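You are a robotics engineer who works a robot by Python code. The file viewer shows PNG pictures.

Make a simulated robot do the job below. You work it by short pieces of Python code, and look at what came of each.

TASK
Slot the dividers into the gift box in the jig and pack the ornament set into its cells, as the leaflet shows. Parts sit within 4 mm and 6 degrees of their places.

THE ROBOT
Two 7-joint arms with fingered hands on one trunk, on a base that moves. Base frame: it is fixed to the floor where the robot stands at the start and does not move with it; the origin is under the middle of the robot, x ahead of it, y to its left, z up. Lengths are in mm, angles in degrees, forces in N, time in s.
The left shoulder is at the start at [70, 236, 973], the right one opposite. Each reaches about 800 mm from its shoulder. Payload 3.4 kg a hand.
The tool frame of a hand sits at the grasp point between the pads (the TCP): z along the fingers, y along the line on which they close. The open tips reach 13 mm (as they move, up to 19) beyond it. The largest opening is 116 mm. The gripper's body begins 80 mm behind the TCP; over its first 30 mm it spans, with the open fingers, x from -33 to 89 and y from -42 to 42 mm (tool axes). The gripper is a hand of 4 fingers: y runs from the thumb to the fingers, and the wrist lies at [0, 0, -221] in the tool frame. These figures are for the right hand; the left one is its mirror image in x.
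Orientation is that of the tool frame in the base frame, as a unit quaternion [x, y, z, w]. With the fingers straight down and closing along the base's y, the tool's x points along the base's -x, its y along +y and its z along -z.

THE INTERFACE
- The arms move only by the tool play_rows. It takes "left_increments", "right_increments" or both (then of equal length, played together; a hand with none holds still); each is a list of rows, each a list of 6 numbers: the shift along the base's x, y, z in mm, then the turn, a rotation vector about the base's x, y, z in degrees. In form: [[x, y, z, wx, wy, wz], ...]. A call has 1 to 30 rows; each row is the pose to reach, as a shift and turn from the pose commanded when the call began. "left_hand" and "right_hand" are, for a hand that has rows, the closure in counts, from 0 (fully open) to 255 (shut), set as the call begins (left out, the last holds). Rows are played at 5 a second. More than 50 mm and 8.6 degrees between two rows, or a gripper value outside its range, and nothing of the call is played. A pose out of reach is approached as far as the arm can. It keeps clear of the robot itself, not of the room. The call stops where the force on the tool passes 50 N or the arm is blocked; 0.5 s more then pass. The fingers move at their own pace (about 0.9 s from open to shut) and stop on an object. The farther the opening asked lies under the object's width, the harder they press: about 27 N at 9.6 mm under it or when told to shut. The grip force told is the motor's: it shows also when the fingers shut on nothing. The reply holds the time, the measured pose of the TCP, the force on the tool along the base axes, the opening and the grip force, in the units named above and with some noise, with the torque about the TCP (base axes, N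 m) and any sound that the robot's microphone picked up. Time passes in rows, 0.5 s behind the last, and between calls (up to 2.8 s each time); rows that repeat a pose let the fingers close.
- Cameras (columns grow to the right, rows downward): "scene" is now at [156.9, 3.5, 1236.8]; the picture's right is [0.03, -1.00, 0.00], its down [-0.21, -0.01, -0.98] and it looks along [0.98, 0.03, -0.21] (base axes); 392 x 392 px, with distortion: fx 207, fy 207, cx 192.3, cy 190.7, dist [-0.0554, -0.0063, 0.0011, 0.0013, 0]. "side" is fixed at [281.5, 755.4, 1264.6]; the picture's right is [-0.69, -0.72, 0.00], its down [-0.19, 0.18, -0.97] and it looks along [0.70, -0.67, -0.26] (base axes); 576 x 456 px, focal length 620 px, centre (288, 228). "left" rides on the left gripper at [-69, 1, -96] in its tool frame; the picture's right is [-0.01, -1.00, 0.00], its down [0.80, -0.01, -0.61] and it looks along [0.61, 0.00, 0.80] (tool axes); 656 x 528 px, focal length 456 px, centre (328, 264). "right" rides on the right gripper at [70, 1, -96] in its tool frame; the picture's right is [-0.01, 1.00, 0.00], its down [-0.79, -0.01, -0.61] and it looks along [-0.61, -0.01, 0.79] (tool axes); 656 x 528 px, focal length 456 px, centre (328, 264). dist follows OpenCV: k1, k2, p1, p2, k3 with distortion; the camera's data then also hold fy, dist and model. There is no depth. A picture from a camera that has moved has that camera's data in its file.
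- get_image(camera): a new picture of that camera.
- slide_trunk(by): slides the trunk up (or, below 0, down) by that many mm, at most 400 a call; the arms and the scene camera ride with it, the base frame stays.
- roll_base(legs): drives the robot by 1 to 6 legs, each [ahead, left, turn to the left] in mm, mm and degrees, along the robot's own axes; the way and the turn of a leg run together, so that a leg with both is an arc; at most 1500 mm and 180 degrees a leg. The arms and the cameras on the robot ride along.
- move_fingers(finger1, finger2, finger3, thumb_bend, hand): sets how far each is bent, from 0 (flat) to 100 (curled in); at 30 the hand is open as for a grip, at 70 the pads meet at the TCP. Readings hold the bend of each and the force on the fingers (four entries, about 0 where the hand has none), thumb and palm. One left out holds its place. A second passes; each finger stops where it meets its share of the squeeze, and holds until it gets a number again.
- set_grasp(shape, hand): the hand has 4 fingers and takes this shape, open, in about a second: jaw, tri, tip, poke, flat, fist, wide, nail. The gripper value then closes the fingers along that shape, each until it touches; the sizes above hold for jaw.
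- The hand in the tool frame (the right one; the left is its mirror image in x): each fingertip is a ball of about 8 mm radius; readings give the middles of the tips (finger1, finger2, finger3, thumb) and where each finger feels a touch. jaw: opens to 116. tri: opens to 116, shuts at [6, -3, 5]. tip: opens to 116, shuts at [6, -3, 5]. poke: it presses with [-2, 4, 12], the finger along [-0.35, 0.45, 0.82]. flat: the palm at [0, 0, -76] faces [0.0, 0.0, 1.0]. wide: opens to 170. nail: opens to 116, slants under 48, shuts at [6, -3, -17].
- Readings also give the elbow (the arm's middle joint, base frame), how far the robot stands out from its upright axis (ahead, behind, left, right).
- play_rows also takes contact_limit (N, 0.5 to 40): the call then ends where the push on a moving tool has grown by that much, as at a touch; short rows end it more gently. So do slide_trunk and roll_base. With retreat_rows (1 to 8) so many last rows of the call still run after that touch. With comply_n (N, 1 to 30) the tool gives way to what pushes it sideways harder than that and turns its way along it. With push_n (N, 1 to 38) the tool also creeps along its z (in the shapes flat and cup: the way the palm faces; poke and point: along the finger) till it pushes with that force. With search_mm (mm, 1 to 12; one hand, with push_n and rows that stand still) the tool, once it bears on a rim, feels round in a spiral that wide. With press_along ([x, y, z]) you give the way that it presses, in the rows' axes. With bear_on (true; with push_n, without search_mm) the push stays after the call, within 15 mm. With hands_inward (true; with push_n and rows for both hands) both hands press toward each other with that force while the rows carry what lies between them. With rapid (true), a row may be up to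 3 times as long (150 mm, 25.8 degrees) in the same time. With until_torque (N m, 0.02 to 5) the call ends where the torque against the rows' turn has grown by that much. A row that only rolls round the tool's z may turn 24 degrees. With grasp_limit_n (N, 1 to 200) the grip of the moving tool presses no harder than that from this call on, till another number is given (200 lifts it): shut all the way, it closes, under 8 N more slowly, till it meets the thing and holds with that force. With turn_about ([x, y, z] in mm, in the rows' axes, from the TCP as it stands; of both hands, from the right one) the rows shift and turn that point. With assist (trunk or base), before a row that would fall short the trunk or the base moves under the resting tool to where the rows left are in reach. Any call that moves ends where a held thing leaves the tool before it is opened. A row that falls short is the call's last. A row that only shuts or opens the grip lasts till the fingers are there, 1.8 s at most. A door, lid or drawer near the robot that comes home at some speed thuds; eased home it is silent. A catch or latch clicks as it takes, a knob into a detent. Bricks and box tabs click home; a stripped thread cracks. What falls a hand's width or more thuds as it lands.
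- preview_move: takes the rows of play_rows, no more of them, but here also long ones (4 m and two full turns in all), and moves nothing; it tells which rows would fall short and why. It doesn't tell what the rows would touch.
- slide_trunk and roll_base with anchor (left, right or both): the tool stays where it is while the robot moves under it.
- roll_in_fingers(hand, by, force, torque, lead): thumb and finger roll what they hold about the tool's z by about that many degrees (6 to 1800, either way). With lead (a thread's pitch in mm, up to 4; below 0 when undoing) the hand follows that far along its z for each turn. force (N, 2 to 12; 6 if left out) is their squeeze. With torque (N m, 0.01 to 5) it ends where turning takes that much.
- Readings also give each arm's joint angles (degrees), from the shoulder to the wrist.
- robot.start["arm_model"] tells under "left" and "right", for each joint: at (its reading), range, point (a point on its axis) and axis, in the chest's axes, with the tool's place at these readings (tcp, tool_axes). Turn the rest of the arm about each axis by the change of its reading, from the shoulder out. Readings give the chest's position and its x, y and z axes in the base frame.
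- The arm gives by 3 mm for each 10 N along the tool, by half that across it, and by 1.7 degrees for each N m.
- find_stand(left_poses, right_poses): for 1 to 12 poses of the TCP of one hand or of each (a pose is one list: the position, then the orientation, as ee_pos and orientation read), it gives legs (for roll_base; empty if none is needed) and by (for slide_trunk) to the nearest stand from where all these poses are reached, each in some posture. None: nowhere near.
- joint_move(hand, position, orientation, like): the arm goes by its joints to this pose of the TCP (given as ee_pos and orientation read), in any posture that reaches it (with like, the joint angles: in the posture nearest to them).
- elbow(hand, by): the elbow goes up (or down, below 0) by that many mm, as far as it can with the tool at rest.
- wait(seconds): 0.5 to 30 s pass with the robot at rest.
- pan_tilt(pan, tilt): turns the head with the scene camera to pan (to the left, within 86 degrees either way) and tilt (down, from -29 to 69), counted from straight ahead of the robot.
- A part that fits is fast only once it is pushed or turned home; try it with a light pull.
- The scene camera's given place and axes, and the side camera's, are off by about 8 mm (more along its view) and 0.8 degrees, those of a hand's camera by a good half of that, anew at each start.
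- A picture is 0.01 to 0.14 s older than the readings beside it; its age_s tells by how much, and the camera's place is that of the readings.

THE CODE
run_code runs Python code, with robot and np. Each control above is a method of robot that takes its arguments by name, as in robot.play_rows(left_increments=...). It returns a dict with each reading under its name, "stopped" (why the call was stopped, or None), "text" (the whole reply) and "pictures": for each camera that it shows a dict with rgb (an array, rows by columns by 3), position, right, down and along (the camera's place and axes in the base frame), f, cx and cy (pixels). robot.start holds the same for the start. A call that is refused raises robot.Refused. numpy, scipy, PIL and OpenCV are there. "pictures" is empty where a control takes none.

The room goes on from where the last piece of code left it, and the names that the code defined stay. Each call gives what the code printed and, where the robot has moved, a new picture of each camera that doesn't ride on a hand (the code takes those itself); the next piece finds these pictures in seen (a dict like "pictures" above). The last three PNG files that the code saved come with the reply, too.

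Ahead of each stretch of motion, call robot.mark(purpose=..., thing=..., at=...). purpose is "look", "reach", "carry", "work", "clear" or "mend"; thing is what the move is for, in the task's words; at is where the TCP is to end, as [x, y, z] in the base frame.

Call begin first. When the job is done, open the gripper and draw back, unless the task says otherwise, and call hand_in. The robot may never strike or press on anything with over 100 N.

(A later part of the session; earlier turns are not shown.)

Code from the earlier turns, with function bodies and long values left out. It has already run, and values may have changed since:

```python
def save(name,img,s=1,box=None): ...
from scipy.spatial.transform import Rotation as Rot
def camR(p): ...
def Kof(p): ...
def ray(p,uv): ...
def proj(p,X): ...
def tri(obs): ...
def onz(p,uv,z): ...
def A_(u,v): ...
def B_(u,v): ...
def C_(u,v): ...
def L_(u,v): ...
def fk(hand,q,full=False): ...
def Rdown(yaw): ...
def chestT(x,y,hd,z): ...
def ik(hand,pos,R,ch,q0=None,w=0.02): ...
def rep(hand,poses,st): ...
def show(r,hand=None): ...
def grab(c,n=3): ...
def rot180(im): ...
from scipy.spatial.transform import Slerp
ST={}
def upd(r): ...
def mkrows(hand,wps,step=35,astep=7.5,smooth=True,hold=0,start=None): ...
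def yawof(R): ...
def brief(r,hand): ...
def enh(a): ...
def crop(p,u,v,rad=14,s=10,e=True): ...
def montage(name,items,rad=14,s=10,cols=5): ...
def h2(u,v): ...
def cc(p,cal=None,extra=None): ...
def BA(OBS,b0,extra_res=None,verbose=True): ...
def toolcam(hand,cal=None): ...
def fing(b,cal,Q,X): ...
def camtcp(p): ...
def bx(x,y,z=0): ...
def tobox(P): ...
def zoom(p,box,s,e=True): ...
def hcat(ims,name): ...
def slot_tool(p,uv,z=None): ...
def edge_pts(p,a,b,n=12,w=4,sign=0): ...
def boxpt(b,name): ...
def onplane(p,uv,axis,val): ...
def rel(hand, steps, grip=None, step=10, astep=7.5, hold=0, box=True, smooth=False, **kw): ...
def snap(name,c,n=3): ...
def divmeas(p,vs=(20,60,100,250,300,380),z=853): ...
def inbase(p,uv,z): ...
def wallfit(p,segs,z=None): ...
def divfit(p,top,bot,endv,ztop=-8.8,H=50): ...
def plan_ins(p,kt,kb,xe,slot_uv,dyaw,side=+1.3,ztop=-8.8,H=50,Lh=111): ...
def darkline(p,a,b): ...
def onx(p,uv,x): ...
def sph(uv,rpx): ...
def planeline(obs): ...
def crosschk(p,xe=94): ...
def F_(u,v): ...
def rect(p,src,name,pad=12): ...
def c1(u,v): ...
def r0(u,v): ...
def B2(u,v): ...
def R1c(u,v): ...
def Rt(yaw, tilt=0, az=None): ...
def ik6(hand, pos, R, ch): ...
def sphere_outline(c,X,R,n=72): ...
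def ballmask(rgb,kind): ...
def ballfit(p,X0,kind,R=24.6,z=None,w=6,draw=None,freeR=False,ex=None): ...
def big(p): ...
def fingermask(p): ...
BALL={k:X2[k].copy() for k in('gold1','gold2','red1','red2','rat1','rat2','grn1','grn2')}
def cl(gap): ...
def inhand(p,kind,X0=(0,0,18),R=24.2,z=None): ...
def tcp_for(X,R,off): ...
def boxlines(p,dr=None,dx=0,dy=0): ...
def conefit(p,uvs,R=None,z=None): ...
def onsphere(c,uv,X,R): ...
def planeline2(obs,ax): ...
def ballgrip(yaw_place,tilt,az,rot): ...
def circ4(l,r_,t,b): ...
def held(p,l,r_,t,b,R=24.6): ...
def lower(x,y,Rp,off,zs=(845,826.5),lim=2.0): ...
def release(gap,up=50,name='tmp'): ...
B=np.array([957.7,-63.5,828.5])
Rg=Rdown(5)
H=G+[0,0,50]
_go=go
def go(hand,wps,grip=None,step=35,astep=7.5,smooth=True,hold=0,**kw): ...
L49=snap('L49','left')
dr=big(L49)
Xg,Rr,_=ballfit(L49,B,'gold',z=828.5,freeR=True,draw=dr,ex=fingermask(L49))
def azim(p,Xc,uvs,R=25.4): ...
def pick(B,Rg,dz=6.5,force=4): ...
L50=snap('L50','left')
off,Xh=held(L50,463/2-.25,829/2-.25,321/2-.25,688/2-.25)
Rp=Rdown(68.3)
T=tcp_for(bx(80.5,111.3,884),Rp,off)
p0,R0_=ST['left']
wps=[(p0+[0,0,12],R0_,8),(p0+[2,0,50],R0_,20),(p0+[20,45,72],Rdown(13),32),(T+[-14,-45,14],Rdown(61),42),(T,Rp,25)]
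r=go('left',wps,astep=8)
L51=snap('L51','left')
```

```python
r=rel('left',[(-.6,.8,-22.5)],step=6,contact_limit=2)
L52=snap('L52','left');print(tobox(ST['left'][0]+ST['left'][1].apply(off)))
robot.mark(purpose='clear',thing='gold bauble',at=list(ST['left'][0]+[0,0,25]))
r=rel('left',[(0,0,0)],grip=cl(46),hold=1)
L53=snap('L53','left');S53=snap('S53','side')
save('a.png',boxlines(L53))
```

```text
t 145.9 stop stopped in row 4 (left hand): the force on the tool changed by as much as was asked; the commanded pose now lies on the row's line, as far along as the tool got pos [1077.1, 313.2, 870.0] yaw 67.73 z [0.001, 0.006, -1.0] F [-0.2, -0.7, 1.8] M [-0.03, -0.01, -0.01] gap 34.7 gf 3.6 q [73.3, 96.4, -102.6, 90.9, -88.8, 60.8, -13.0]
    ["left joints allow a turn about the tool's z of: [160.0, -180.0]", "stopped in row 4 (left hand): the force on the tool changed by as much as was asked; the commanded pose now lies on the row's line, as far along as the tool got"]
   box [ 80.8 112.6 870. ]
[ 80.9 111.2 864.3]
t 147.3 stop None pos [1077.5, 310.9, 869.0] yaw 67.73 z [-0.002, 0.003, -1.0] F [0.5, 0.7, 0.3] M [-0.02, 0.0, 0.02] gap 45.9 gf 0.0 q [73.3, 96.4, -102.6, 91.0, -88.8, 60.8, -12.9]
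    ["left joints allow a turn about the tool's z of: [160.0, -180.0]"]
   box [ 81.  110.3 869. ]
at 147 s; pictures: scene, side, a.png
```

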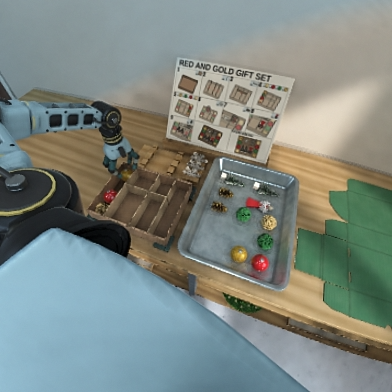

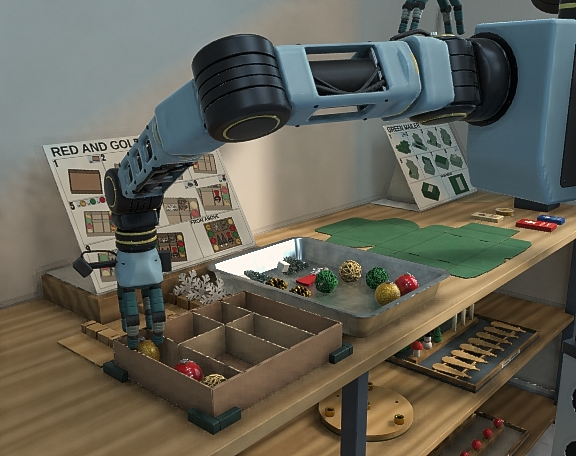

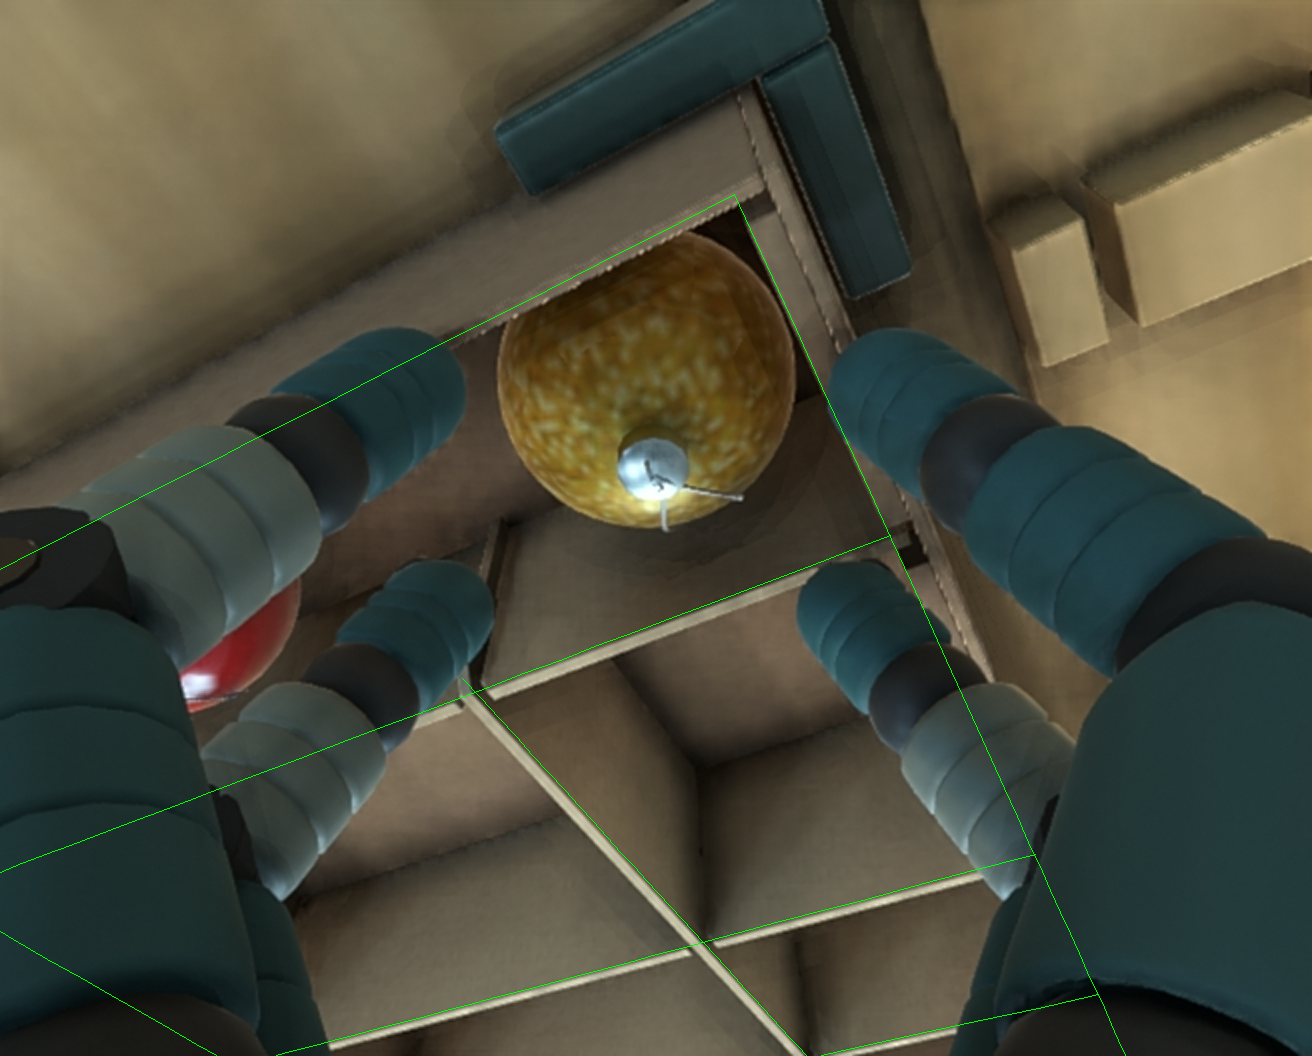

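```python
c=cc(L53)
Xr,_=conefit(L53,[h2(*q) for q in((498,378),(505,325),(795,378),(770,290),(715,242),(646,528),(545,488),(750,485))],z=828);print('gold',tobox(Xr),_,'cap',onsphere(c,h2(653,468),Xr,29)-Xr);azim(L53,Xr,[h2(664,512),h2(712,493)])
print('liner',tobox(onz(c,h2(790,325),855)),'div',tobox(onz(c,h2(680,622),852.7)),'wall',tobox(onz(c,h2(600,270),855)))
def approach(B,Rg,thing,kind,via=22,dz=6):
    G=tcp_for(B,Rg,[0,0,dz]);H=G+[0,0,50]
    robot.mark(purpose='reach',thing=thing,at=list(G))
    p0,R0_=ST['left'];d=H-p0;d[2]=0;L=np.linalg.norm(d);d/=L;sl=Slerp([0,1],Rot.concatenate([R0_,Rg]))
    a=p0+d*25;a[2]=max(p0[2]+12,905);b=H-d*45;b[2]=912
    r=go('left',[(a,sl(.06),28),(b,sl(.9),42),(H,Rg,28)],grip=cl(43),astep=8)
    p=snap('app','left');dr=big(p)
    Xg,Rr,_=ballfit(p,B,kind,z=B[2],freeR=kind!='green',R=24.0,draw=dr,ex=fingermask(p) if kind!='green' else None,w=4);print(Xg,Rr);save('a.png',dr[:700,250:1050]);return p,Xg
L54,Xg=approach(np.array([1109.8,-138,826.3]),Rdown(90),'green ball','green')
```

```text
gold [ 80.5 110.6 828. ] 24.7614580968688 cap [ 1.7  0.6 28.9]
az [262.8 300.1] z [22.8 21.8]
liner [107.6 121.5 855. ] div [ 70.9  79.4 852.7] wall [ 89.2 139.2 855. ]
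t 151.3 stop None pos [1112.0, -138.1, 884.3] yaw 90.08 z [-0.003, -0.003, -1.0] F [0.1, 0.6, 0.4] M [0.01, 0.01, 0.0] gap 44.1 gf 0.1 q [74.9, 37.5, -94.6, 93.5, -102.9, 77.0, 73.0]
    ["left joints allow a turn about the tool's z of: [240.0, -100.0]"]
[1110.5 -139.   826.3] 24.0
at 151 s; pictures: scene, side, a.png
```

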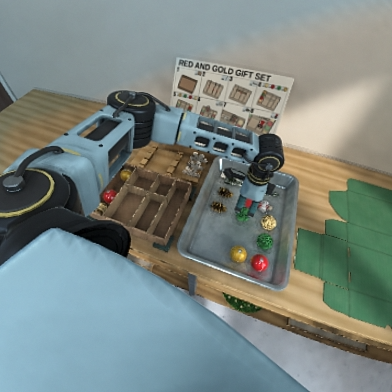

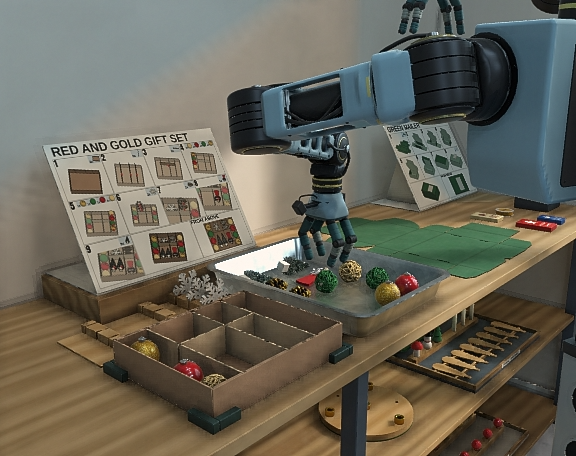

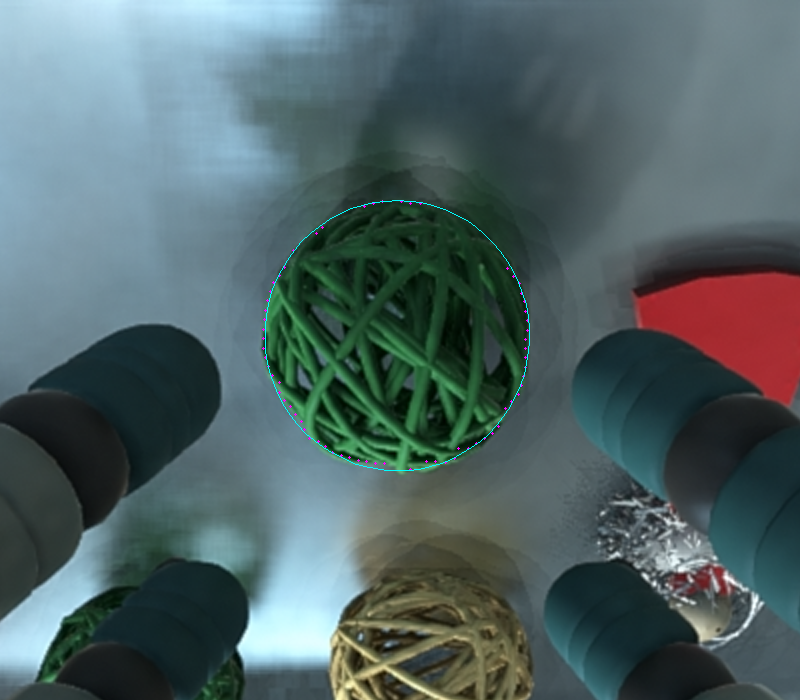

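```python
r=pick(Xg,Rdown(90),dz=6)
L55=snap('L55','left');print(inhand(L55,'green',(0,0,6),R=24.0))
def carry(x,y,Rp,off,thing,zf=828):
    T=tcp_for(bx(x,y,884),Rp,off)
    robot.mark(purpose='carry',thing=thing,at=list(tcp_for(bx(x,y,zf),Rp,off)))
    p0,R0_=ST['left'];d=T-p0;d[2]=0;L=np.linalg.norm(d);d/=L;sl=Slerp([0,1],Rot.concatenate([R0_,Rp]))
    s=min(45,L*.3)
    r=go('left',[(p0+[0,0,12],R0_,8),(p0+[0,0,50],R0_,20),(p0+d*s+[0,0,72],sl(.12),32),(T-d*s+[0,0,14],sl(.88),42),(T,Rp,25)],astep=8)
    p=snap('hov','left');print(r['left_fingertips'],r['left_finger forces'],'ball',tobox(ST['left'][0]+ST['left'][1].apply(off)));save('a.png',boxlines(p));return p
off=np.array([0,0,5.5]);Rp=Rdown(95)
L56=carry(26.5,110.5,Rp,off,'green ball')
```

```text
t 152.9 stop None pos [1108.5, -138.5, 830.5] yaw 90.00 z [0.003, 0.0, -1.0] F [-0.3, 1.0, -0.5] M [-0.02, 0.02, 0.01] gap 44.1 gf 0.1 q [69.8, 34.6, -97.0, 88.0, -107.1, 71.4, 72.3]
    ["left joints allow a turn about the tool's z of: [240.0, -100.0]"]
t 153.9 stop None pos [1108.7, -138.3, 830.4] yaw 90.00 z [0.003, 0.0, -1.0] F [-0.5, 0.4, 0.5] M [0.01, 0.01, -0.01] gap 33.0 gf 4.3 q [69.8, 34.7, -97.0, 88.0, -107.1, 71.3, 72.3]
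    ["left joints allow a turn about the tool's z of: [240.0, -100.0]"]
   box [  72.6 -339.9  830.4]
[[-19.9, 21.5, 3.7], [18.8, 23.7, 3.3], [18.7, -25.1, 4.1], [-19.4, -23.9, 3.9]] [3.1, 2.7, 3.6, 0.0, 2.1, 0.0]
(array([ 3.4, -1. ,  4.3]), array([1109.1, -141.7,  826. ]), np.float64(0.30709548929092634))
t 158.7 stop None pos [1023.8, 308.4, 890.4] yaw 95.27 z [0.0, -0.006, -1.0] F [0.5, 0.3, -0.5] M [-0.01, 0.02, 0.02] gap 32.5 gf 4.0 q [70.9, 108.4, -99.9, 104.5, -90.9, 61.2, 16.1]
    ["left joints allow a turn about the tool's z of: [180.0, -150.0]"]
[[-19.1, 21.7, 5.1], [19.7, 23.2, 4.0], [19.2, -24.0, 4.2], [-19.1, -22.8, 4.4]] [2.8, 2.6, 3.6, 0.1, 2.0, 0.0] ball [ 27.1 112.4 885.1]
at 159 s; pictures: scene, side, ih.png, a.png
```

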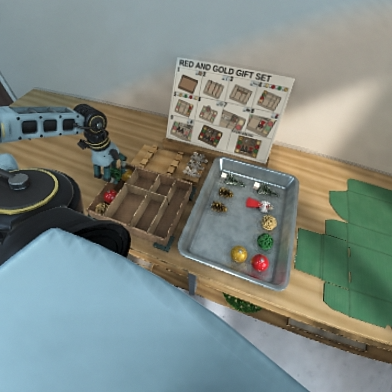

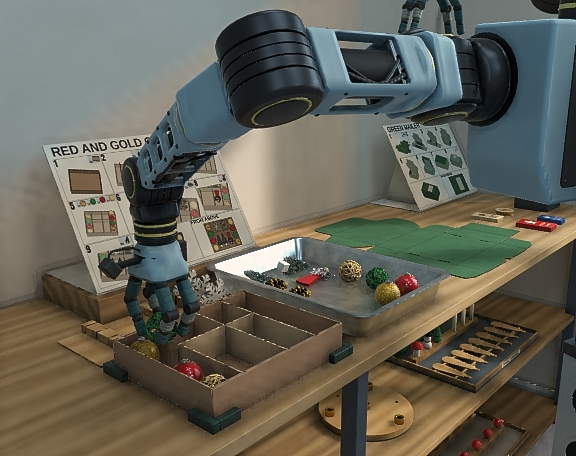

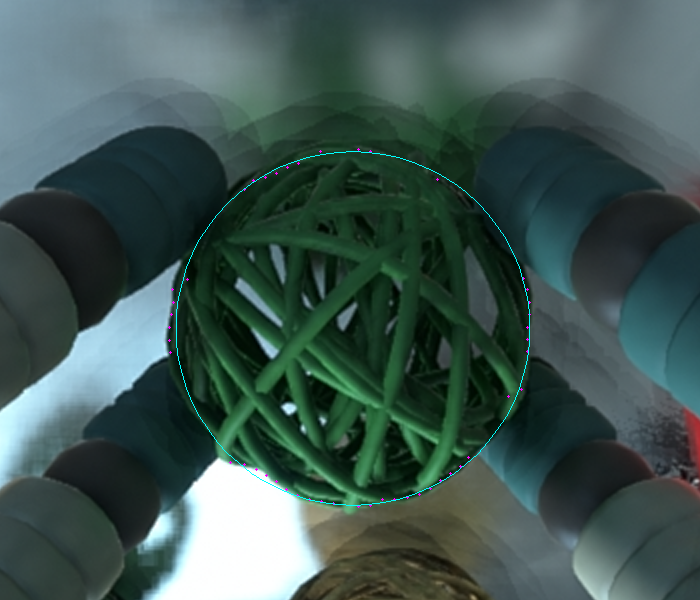

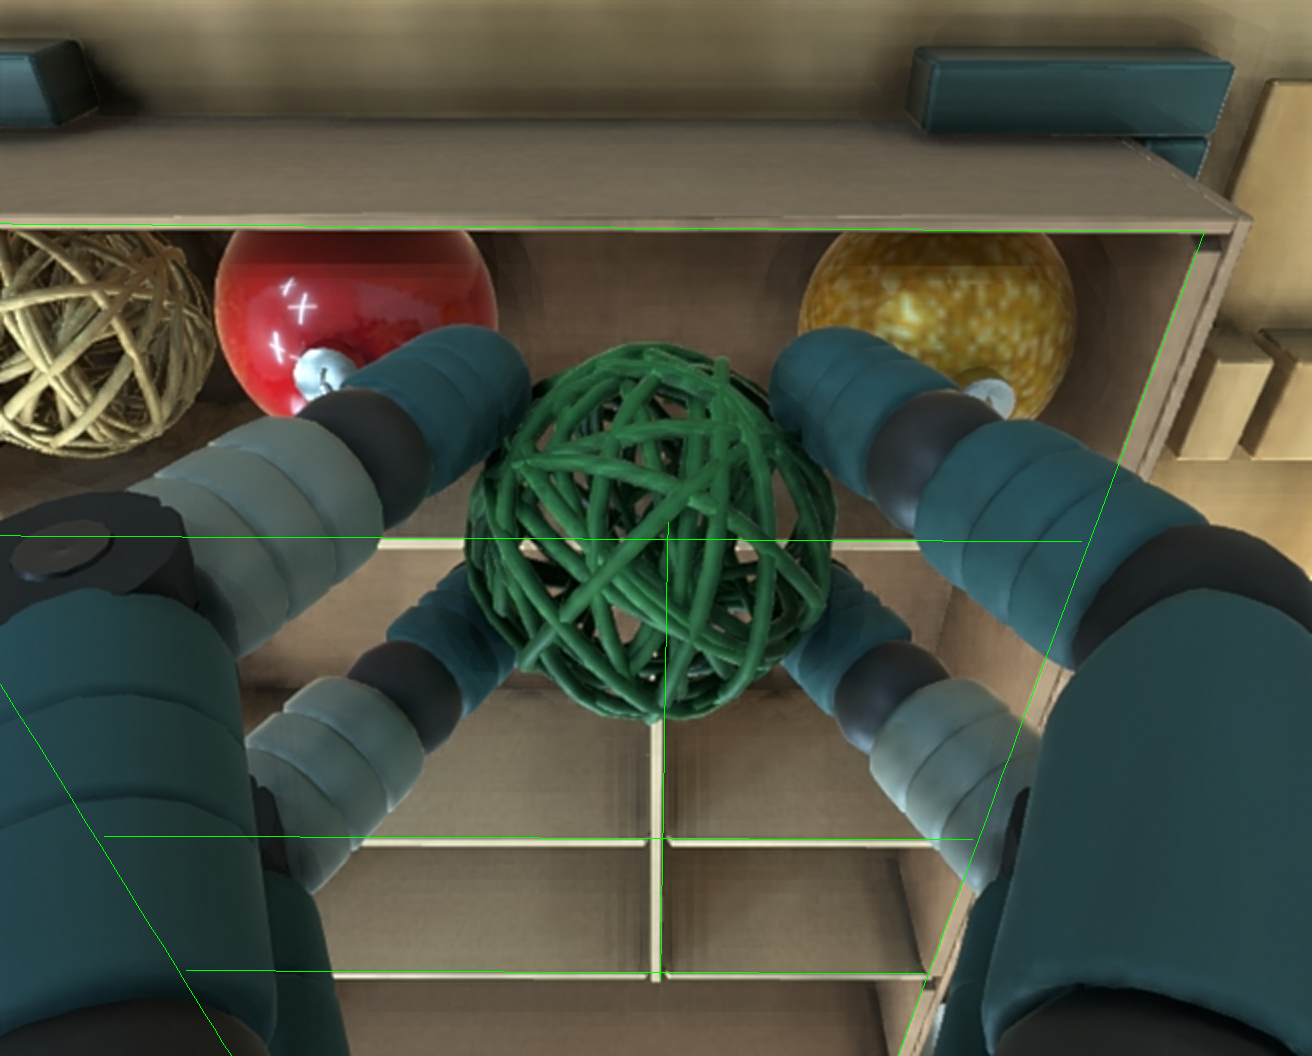

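```python
off,_=held(L56,232.2,417.8,170.8,359.7,R=24.3);print(off)
r=go('left',[(tcp_for(bx(26.3,110.0,872),Rp,off),Rp,7),(tcp_for(bx(26.3,110.0,835),Rp,off),Rp,5)],smooth=False,astep=2,contact_limit=2)
L57=snap('L57','left');print(tobox(ST['left'][0]+ST['left'][1].apply(off)))
save('a.png',boxlines(L57),.7)
```

```text
[ 0.5 -0.8 -0.1]
t 161.7 stop None pos [1023.4, 304.8, 835.7] yaw 94.78 z [0.001, 0.004, -1.0] F [0.4, -0.5, -1.1] M [-0.02, 0.02, 0.02] gap 31.4 gf 3.9 q [66.6, 101.6, -105.6, 99.5, -92.3, 51.2, 18.0]
    ["left joints allow a turn about the tool's z of: [190.0, -150.0]"]
[ 27.1 107.6 835.9]
at 162 s; pictures: scene, side, a.png
```

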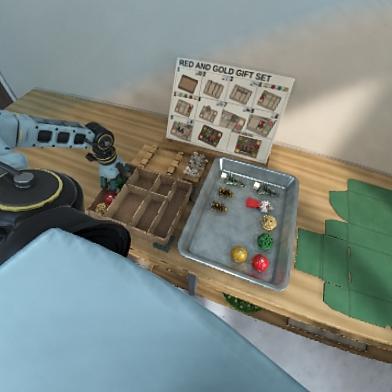

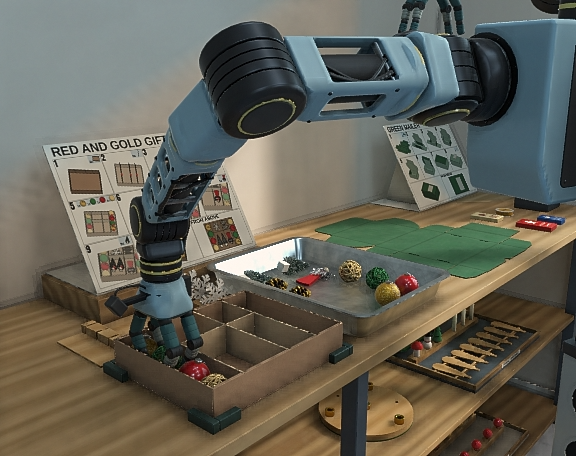

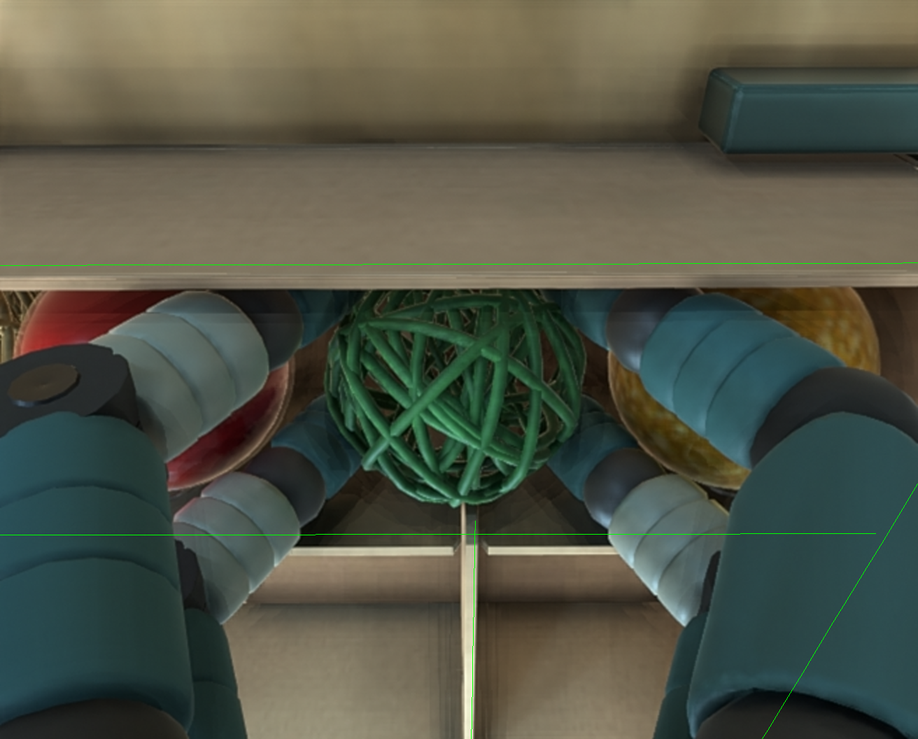

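```python
robot.mark(purpose='clear',thing='green ball',at=list(ST['left'][0]+[0,0,55]))
L58=release(40,58,'L58')
save('a.png',boxlines(L58))
```

```text
t 164.7 stop None pos [1023.0, 305.7, 892.7] yaw 94.78 z [0.001, 0.004, -1.0] F [0.0, 0.2, -0.1] M [-0.01, 0.0, -0.01] gap 39.0 gf 0.0 q [72.4, 109.2, -100.5, 106.2, -92.5, 62.2, 17.0]
    ["left joints allow a turn about the tool's z of: [190.0, -150.0]"]
at 165 s; pictures: scene, side, a.png
```

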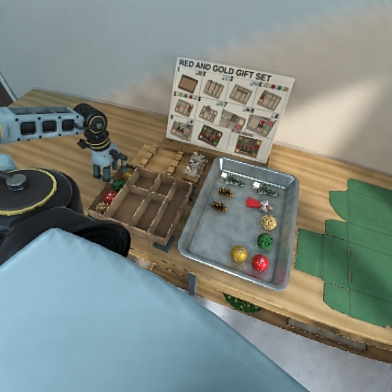

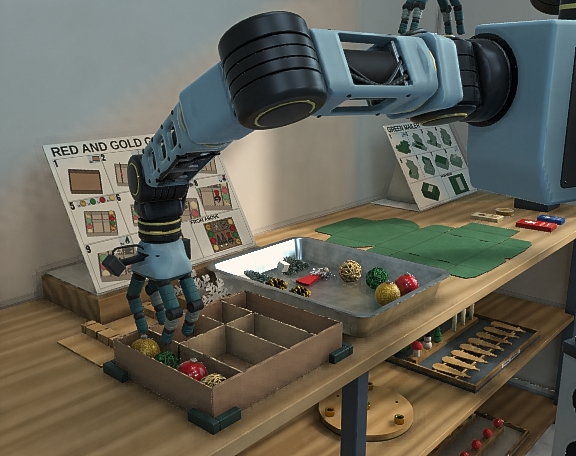

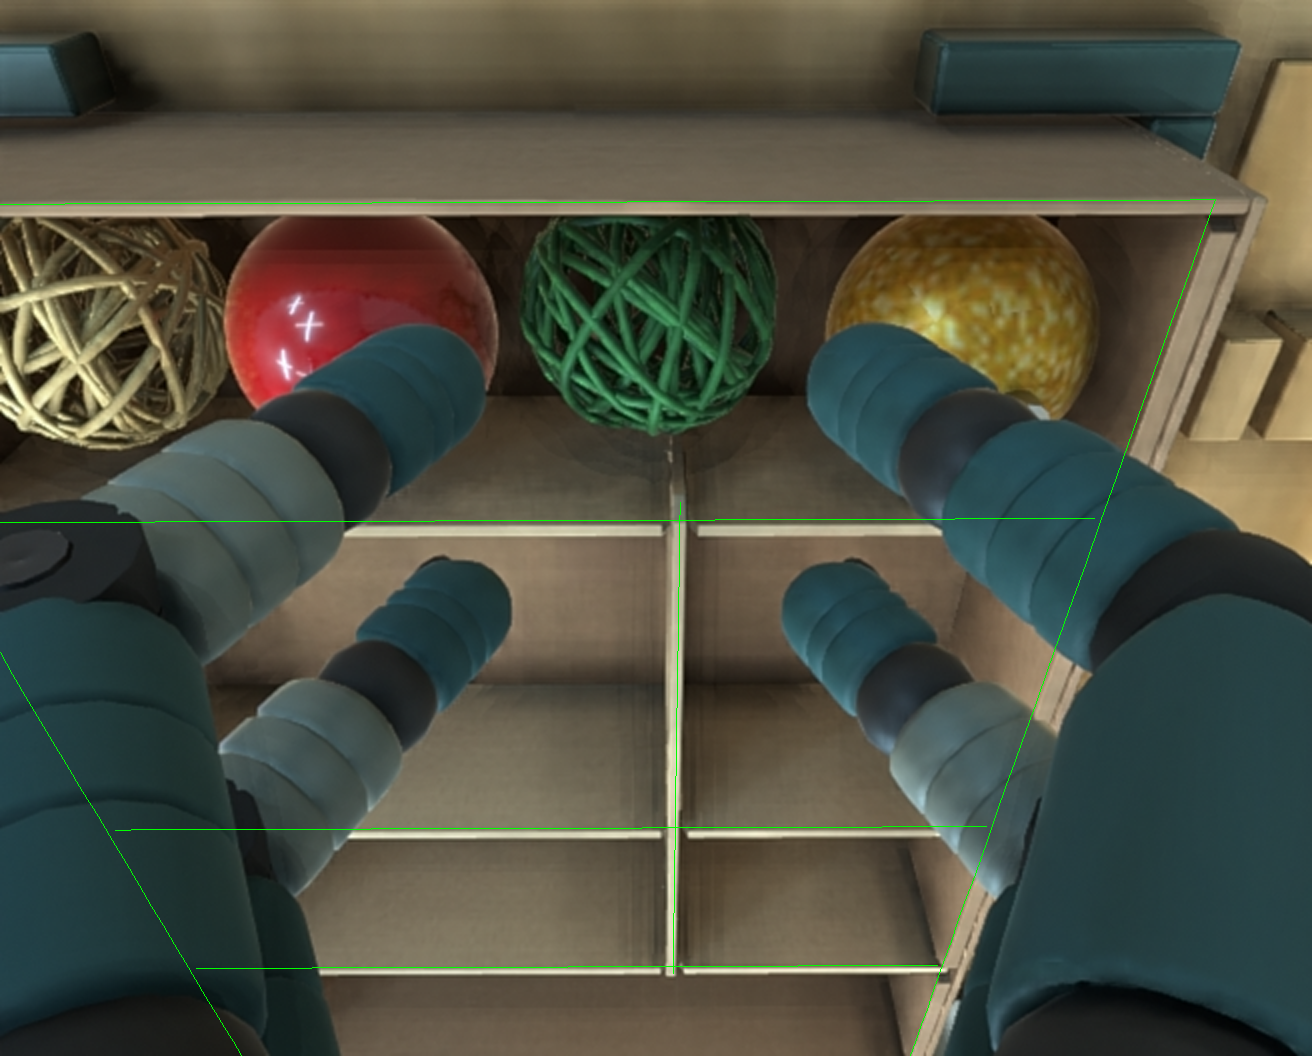

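```python
c=cc(L58)
ref=np.array([tobox(onz(c,h2(676,528),852.7))[0]-30.8,(tobox(onz(c,h2(600,530),852.7))[1]-81+tobox(onz(c,h2(600,215),855))[1]-141)/2,0]);print('box offset',ref)
for n,q,z in(('straw',((0,415),(50,442),(110,450),(170,432),(212,385),(228,330),(215,255)),827.5),('red',((225,320),(235,262),(262,225),(250,395),(498,330),(480,268),(440,225)),828),('green',((521,305),(535,240),(545,375),(600,420),(700,425),(758,372),(777,305),(762,240)),827.5),('gold',((826,322),(845,262),(890,222),(1099,320),(1085,255),(1050,220),(1075,395)),828)):
    X_,R_=conefit(L58,[h2(*u) for u in q],z=z);print(n,tobox(X_)-ref,round(R_,1))
L59,Xg=approach(np.array([973.8,-168,828.3]),Rdown(90),'second gold bauble','gold')
```

```text
box offset [-0.6 -2.6  0. ]
straw [-79.9 113.4 827.5] 24.6
red [-27.9 110.7 828. ] 24.5
green [ 26.  115.1 827.5] 23.8
gold [ 84.5 109.8 828. ] 24.6
t 168.9 stop None pos [975.7, -166.1, 884.6] yaw 90.24 z [-0.001, -0.001, -1.0] F [-0.2, 0.3, 0.1] M [0.03, 0.01, -0.02] gap 41.3 gf 0.0 q [71.2, 36.4, -97.5, 117.4, -112.5, 80.7, 99.1]
    ["left joints allow a turn about the tool's z of: [270.0, -100.0]"]
[ 972.6 -169.3  828.3] 24.60746203747888
at 169 s; pictures: scene, side, a.png
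```

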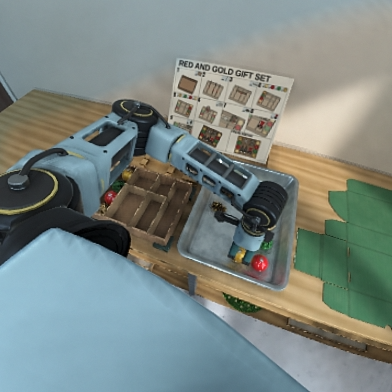

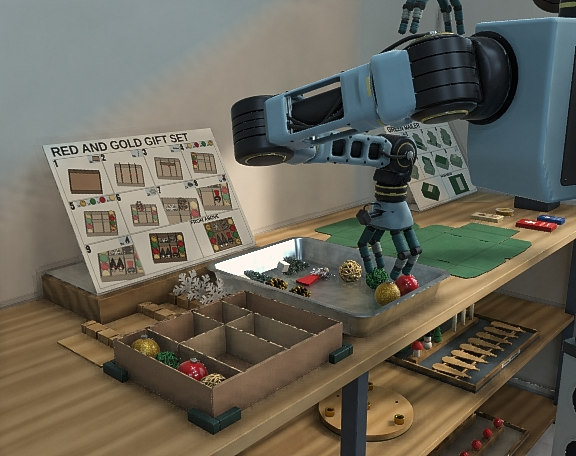

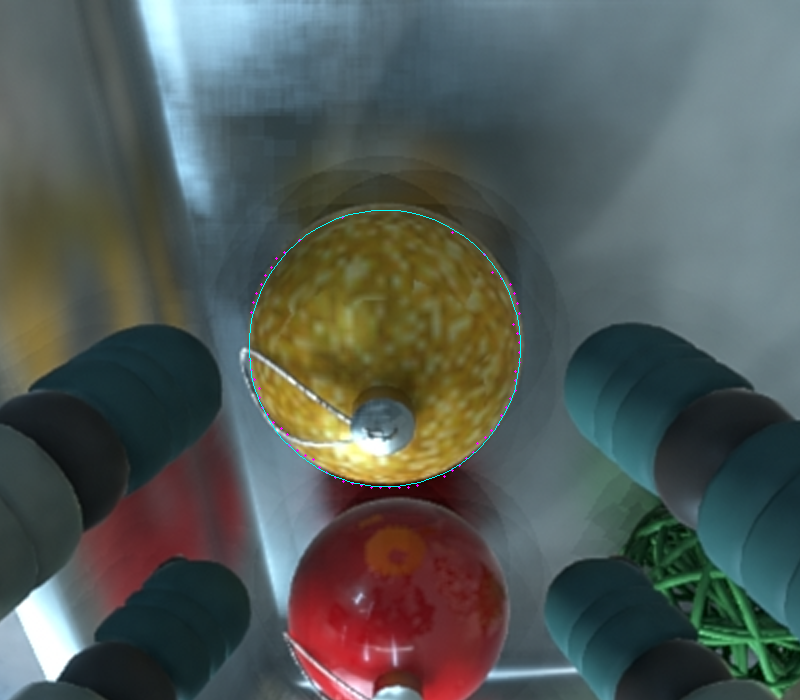

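```python
Xg=Xg+[0,0.5,0]
a=azim(L59,Xg,[h2(560,392),h2(530,368),h2(570,443),h2(540,438)])
rot=275-np.mean(a);print('rot',rot)
r=pick(Xg,Rdown(90),dz=6.5)
L60=snap('L60','left')
off=np.array([0.2,0,6.0]);Rp=Rdown(90+rot)
L61=carry(-81.5,-113.5,Rp,off,'second gold bauble',860)
```

```text
az [164.1 161.8 211.4 206.7] z [22.4 18.3 22.2 17.9]
rot 89.0181368501882
t 170.2 stop None pos [972.9, -170.1, 836.6] yaw 89.68 z [-0.001, -0.001, -1.0] F [0.1, 0.4, 0.3] M [-0.04, 0.01, 0.0] gap 41.3 gf 0.0 q [66.4, 33.7, -100.6, 111.5, -117.8, 76.1, 98.0]
    ["left joints allow a turn about the tool's z of: [280.0, -110.0]"]
t 171.2 stop None pos [973.1, -169.9, 836.4] yaw 89.68 z [0.001, -0.001, -1.0] F [0.0, -0.7, 0.2] M [-0.02, -0.01, 0.0] gap 31.7 gf 4.4 q [66.4, 33.8, -100.6, 111.5, -117.9, 76.0, 98.0]
    ["left joints allow a turn about the tool's z of: [280.0, -110.0]"]
   box [ -65.2 -359.5  836.4]
[[-18.9, 25.2, 4.8], [19.3, 25.7, 5.4], [18.9, -24.0, 4.6], [-18.5, -23.4, 4.4]] [3.6, 3.4, 3.3, 0.0, 3.8, 0.0]
t 175.3 stop None pos [935.8, 74.9, 887.7] yaw 178.85 z [-0.002, 0.0, -1.0] F [-0.1, 0.1, 0.2] M [0.01, 0.0, -0.01] gap 31.7 gf 3.9 q [59.4, 95.6, -95.5, 144.0, -119.0, 67.3, 158.2]
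    ["left joints allow a turn about the tool's z of: [330.0, -10.0]"]
[[-18.9, 25.2, 4.8], [19.3, 25.7, 5.4], [18.9, -24.0, 4.6], [-19.0, -23.5, 3.5]] [3.9, 3.8, 3.6, 0.1, 4.2, 0.0] ball [ -81.6 -113.1  882. ]
at 175 s; pictures: scene, side, a.png
```

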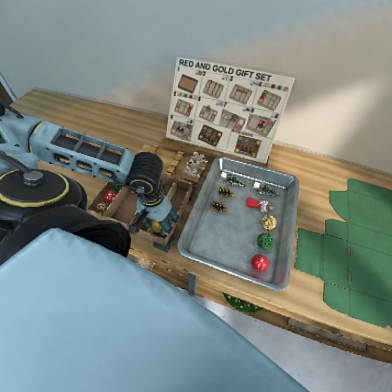

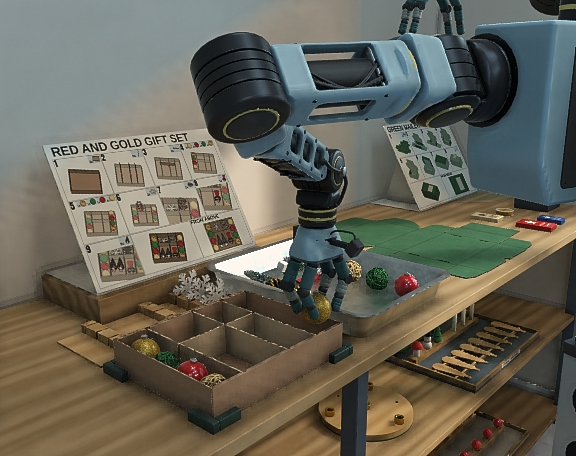

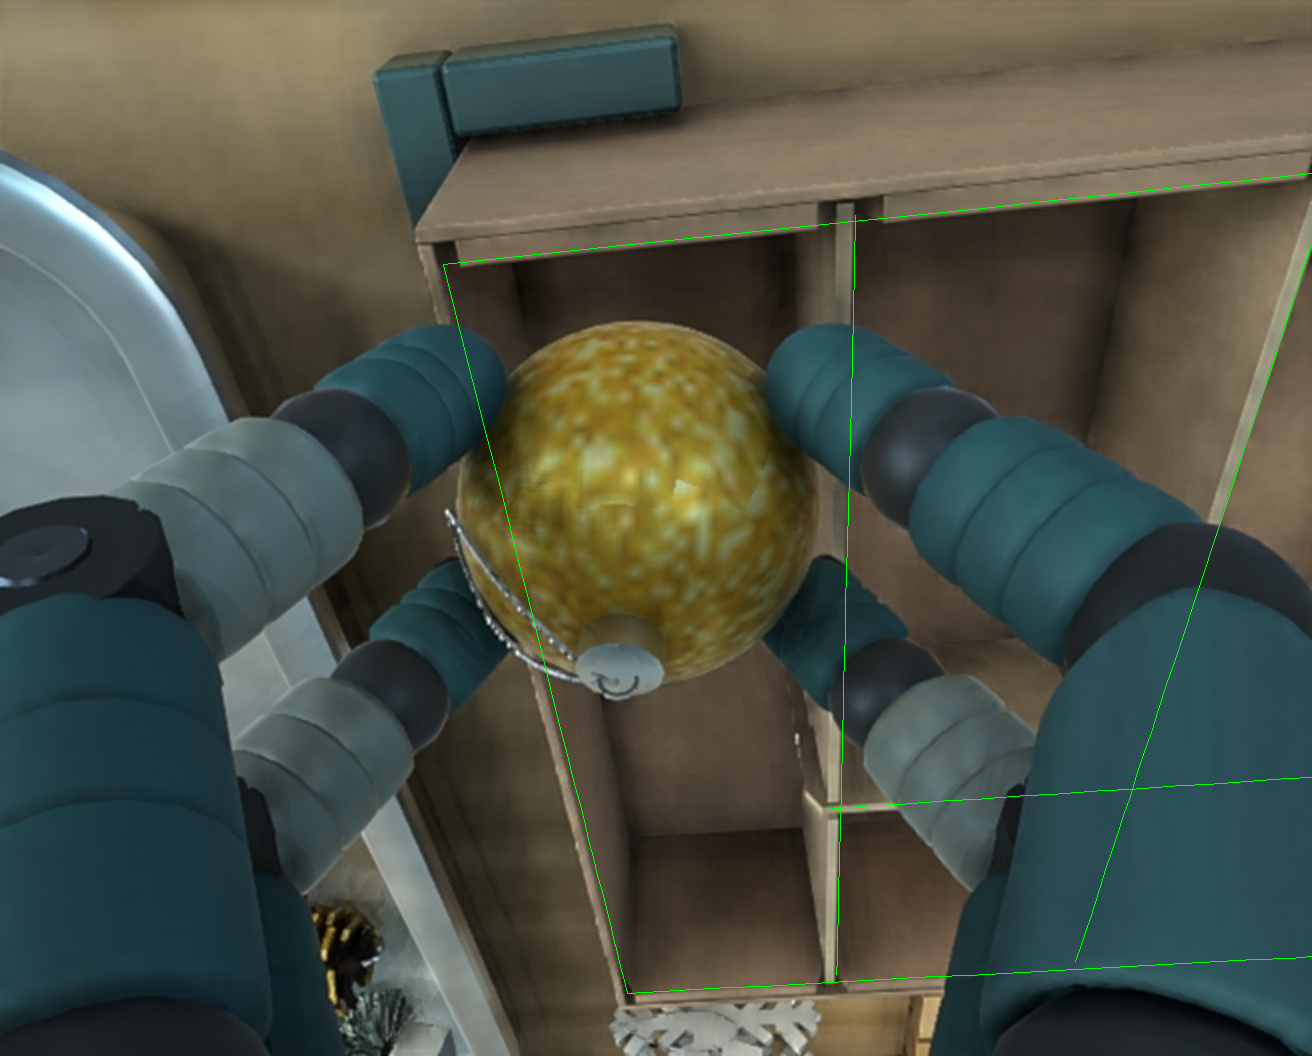

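```python
import inspect
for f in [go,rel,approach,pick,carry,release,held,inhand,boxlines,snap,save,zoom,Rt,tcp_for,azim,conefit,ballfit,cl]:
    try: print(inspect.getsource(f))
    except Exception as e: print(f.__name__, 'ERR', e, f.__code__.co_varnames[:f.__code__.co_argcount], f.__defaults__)
print(BALL); print(ST['left'][0], tobox(ST['left'][0]))
p=snap('L62','left')
im=boxlines(p)
print(type(im))
```

```text
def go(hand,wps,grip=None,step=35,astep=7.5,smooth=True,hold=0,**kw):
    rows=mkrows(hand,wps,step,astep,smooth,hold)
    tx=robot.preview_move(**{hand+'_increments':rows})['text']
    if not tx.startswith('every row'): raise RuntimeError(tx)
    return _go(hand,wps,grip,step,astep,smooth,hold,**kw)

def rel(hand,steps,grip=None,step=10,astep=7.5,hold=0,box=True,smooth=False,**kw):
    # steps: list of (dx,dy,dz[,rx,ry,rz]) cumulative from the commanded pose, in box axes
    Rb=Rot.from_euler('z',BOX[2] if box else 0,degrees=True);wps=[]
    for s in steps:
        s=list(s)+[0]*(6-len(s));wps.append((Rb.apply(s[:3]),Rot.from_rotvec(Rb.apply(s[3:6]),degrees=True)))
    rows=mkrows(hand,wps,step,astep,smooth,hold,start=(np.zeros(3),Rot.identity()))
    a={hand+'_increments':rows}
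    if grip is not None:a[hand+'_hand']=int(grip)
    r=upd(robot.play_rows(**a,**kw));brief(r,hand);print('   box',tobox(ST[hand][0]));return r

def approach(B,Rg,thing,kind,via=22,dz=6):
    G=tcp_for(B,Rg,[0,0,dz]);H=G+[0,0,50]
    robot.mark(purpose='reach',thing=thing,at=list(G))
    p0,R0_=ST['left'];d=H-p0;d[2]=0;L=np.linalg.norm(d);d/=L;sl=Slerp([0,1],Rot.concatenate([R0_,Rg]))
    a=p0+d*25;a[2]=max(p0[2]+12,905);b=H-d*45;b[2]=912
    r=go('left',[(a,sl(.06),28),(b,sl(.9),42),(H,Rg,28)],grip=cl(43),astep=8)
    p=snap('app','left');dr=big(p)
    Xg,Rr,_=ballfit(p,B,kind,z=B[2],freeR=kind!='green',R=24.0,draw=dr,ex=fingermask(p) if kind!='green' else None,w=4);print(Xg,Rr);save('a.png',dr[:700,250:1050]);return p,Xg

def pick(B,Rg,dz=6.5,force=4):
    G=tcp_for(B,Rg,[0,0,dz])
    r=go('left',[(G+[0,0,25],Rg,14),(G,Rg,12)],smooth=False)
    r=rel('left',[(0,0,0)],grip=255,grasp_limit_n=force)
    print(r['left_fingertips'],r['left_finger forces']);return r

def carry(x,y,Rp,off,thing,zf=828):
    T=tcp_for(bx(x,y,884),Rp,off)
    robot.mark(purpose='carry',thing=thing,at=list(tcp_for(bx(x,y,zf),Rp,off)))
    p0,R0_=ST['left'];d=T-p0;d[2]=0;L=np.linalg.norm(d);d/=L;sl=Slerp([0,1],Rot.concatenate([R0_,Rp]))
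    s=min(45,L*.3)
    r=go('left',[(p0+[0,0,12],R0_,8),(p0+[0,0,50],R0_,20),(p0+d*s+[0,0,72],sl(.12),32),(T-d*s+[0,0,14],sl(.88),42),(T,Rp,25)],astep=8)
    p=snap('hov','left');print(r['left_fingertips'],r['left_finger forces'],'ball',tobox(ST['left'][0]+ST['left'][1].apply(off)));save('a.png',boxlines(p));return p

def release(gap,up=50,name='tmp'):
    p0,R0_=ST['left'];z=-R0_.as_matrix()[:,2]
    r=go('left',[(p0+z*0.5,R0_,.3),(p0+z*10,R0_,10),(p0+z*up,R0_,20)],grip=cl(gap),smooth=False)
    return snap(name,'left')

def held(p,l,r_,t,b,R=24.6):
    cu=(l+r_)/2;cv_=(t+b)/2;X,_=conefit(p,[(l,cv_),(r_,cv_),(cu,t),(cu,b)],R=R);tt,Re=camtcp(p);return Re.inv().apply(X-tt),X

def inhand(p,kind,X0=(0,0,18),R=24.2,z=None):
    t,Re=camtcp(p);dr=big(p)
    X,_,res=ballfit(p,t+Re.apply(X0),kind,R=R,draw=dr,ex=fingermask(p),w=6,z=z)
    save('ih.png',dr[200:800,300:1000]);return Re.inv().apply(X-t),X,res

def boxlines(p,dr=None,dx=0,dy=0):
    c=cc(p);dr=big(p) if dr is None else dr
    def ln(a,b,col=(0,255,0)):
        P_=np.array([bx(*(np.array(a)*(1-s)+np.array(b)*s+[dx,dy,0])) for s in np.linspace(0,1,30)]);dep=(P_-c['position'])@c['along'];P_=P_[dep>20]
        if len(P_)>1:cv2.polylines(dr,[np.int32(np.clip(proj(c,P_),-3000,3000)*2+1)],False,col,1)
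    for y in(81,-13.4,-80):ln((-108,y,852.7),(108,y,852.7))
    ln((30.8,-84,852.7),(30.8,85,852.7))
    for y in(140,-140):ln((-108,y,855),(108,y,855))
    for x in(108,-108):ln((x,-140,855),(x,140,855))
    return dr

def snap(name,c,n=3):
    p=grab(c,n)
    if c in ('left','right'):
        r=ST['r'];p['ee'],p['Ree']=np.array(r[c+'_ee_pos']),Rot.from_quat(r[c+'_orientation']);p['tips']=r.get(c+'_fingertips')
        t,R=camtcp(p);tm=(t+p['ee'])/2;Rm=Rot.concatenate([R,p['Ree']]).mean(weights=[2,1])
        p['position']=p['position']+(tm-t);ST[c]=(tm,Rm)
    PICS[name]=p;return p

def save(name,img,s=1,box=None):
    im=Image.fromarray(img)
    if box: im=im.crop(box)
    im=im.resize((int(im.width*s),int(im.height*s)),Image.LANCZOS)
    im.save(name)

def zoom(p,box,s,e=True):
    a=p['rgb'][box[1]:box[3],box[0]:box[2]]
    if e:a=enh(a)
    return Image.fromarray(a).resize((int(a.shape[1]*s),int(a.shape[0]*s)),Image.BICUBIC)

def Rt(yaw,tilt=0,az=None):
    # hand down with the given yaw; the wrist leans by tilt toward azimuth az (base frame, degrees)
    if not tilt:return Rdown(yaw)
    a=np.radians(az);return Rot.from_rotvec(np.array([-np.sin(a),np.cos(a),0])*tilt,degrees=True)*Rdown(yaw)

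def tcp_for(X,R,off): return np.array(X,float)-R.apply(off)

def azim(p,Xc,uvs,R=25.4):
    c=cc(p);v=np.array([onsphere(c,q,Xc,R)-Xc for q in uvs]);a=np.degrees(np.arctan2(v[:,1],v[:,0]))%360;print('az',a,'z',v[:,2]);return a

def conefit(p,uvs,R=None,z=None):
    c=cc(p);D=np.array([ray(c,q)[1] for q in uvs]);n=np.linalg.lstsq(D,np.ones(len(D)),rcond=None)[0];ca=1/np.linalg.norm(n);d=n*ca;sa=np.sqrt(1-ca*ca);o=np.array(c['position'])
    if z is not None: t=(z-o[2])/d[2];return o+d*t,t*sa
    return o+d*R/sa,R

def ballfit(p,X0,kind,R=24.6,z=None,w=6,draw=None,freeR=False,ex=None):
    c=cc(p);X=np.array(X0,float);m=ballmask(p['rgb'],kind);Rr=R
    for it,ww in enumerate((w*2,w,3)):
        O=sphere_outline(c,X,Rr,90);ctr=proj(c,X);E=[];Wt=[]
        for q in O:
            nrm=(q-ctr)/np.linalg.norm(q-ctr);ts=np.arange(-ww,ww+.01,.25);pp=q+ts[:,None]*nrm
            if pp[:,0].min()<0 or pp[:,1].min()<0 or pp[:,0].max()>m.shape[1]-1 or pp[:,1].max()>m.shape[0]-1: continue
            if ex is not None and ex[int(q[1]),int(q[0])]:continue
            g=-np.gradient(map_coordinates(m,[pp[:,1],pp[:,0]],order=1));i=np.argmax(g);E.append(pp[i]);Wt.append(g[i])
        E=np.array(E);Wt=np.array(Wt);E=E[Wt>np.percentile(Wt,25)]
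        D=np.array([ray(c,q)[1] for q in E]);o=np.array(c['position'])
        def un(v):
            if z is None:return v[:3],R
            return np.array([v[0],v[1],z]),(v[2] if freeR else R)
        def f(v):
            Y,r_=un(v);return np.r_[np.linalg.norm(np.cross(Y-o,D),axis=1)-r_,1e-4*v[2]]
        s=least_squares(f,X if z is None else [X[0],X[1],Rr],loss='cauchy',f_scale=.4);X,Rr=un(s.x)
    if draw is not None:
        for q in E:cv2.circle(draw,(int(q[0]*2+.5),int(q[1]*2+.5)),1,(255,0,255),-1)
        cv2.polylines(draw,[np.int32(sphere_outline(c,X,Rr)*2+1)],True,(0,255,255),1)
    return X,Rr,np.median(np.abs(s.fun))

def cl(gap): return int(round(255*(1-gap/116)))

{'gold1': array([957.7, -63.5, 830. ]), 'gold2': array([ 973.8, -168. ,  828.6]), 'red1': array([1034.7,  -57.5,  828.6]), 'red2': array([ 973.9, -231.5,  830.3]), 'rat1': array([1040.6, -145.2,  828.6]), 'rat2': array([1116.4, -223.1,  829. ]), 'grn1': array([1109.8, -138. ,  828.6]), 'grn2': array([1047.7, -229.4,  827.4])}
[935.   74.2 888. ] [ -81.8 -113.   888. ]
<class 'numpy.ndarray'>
at 175 s; pictures: none, as the robot has not moved
```

```python
save('a.png',boxlines(p,dx=-0.5,dy=-1.5))
print(held(p,*[(v-0.5)/2 for v in (457,818,321,684)]) if False else '')
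o,X=held(p,457,818,321,684);print(o,tobox(X))
```

```text
[ -1.2 -46.2 -58.1] [-78.  -67.1 946.2]
at 175 s; pictures: a.png
```

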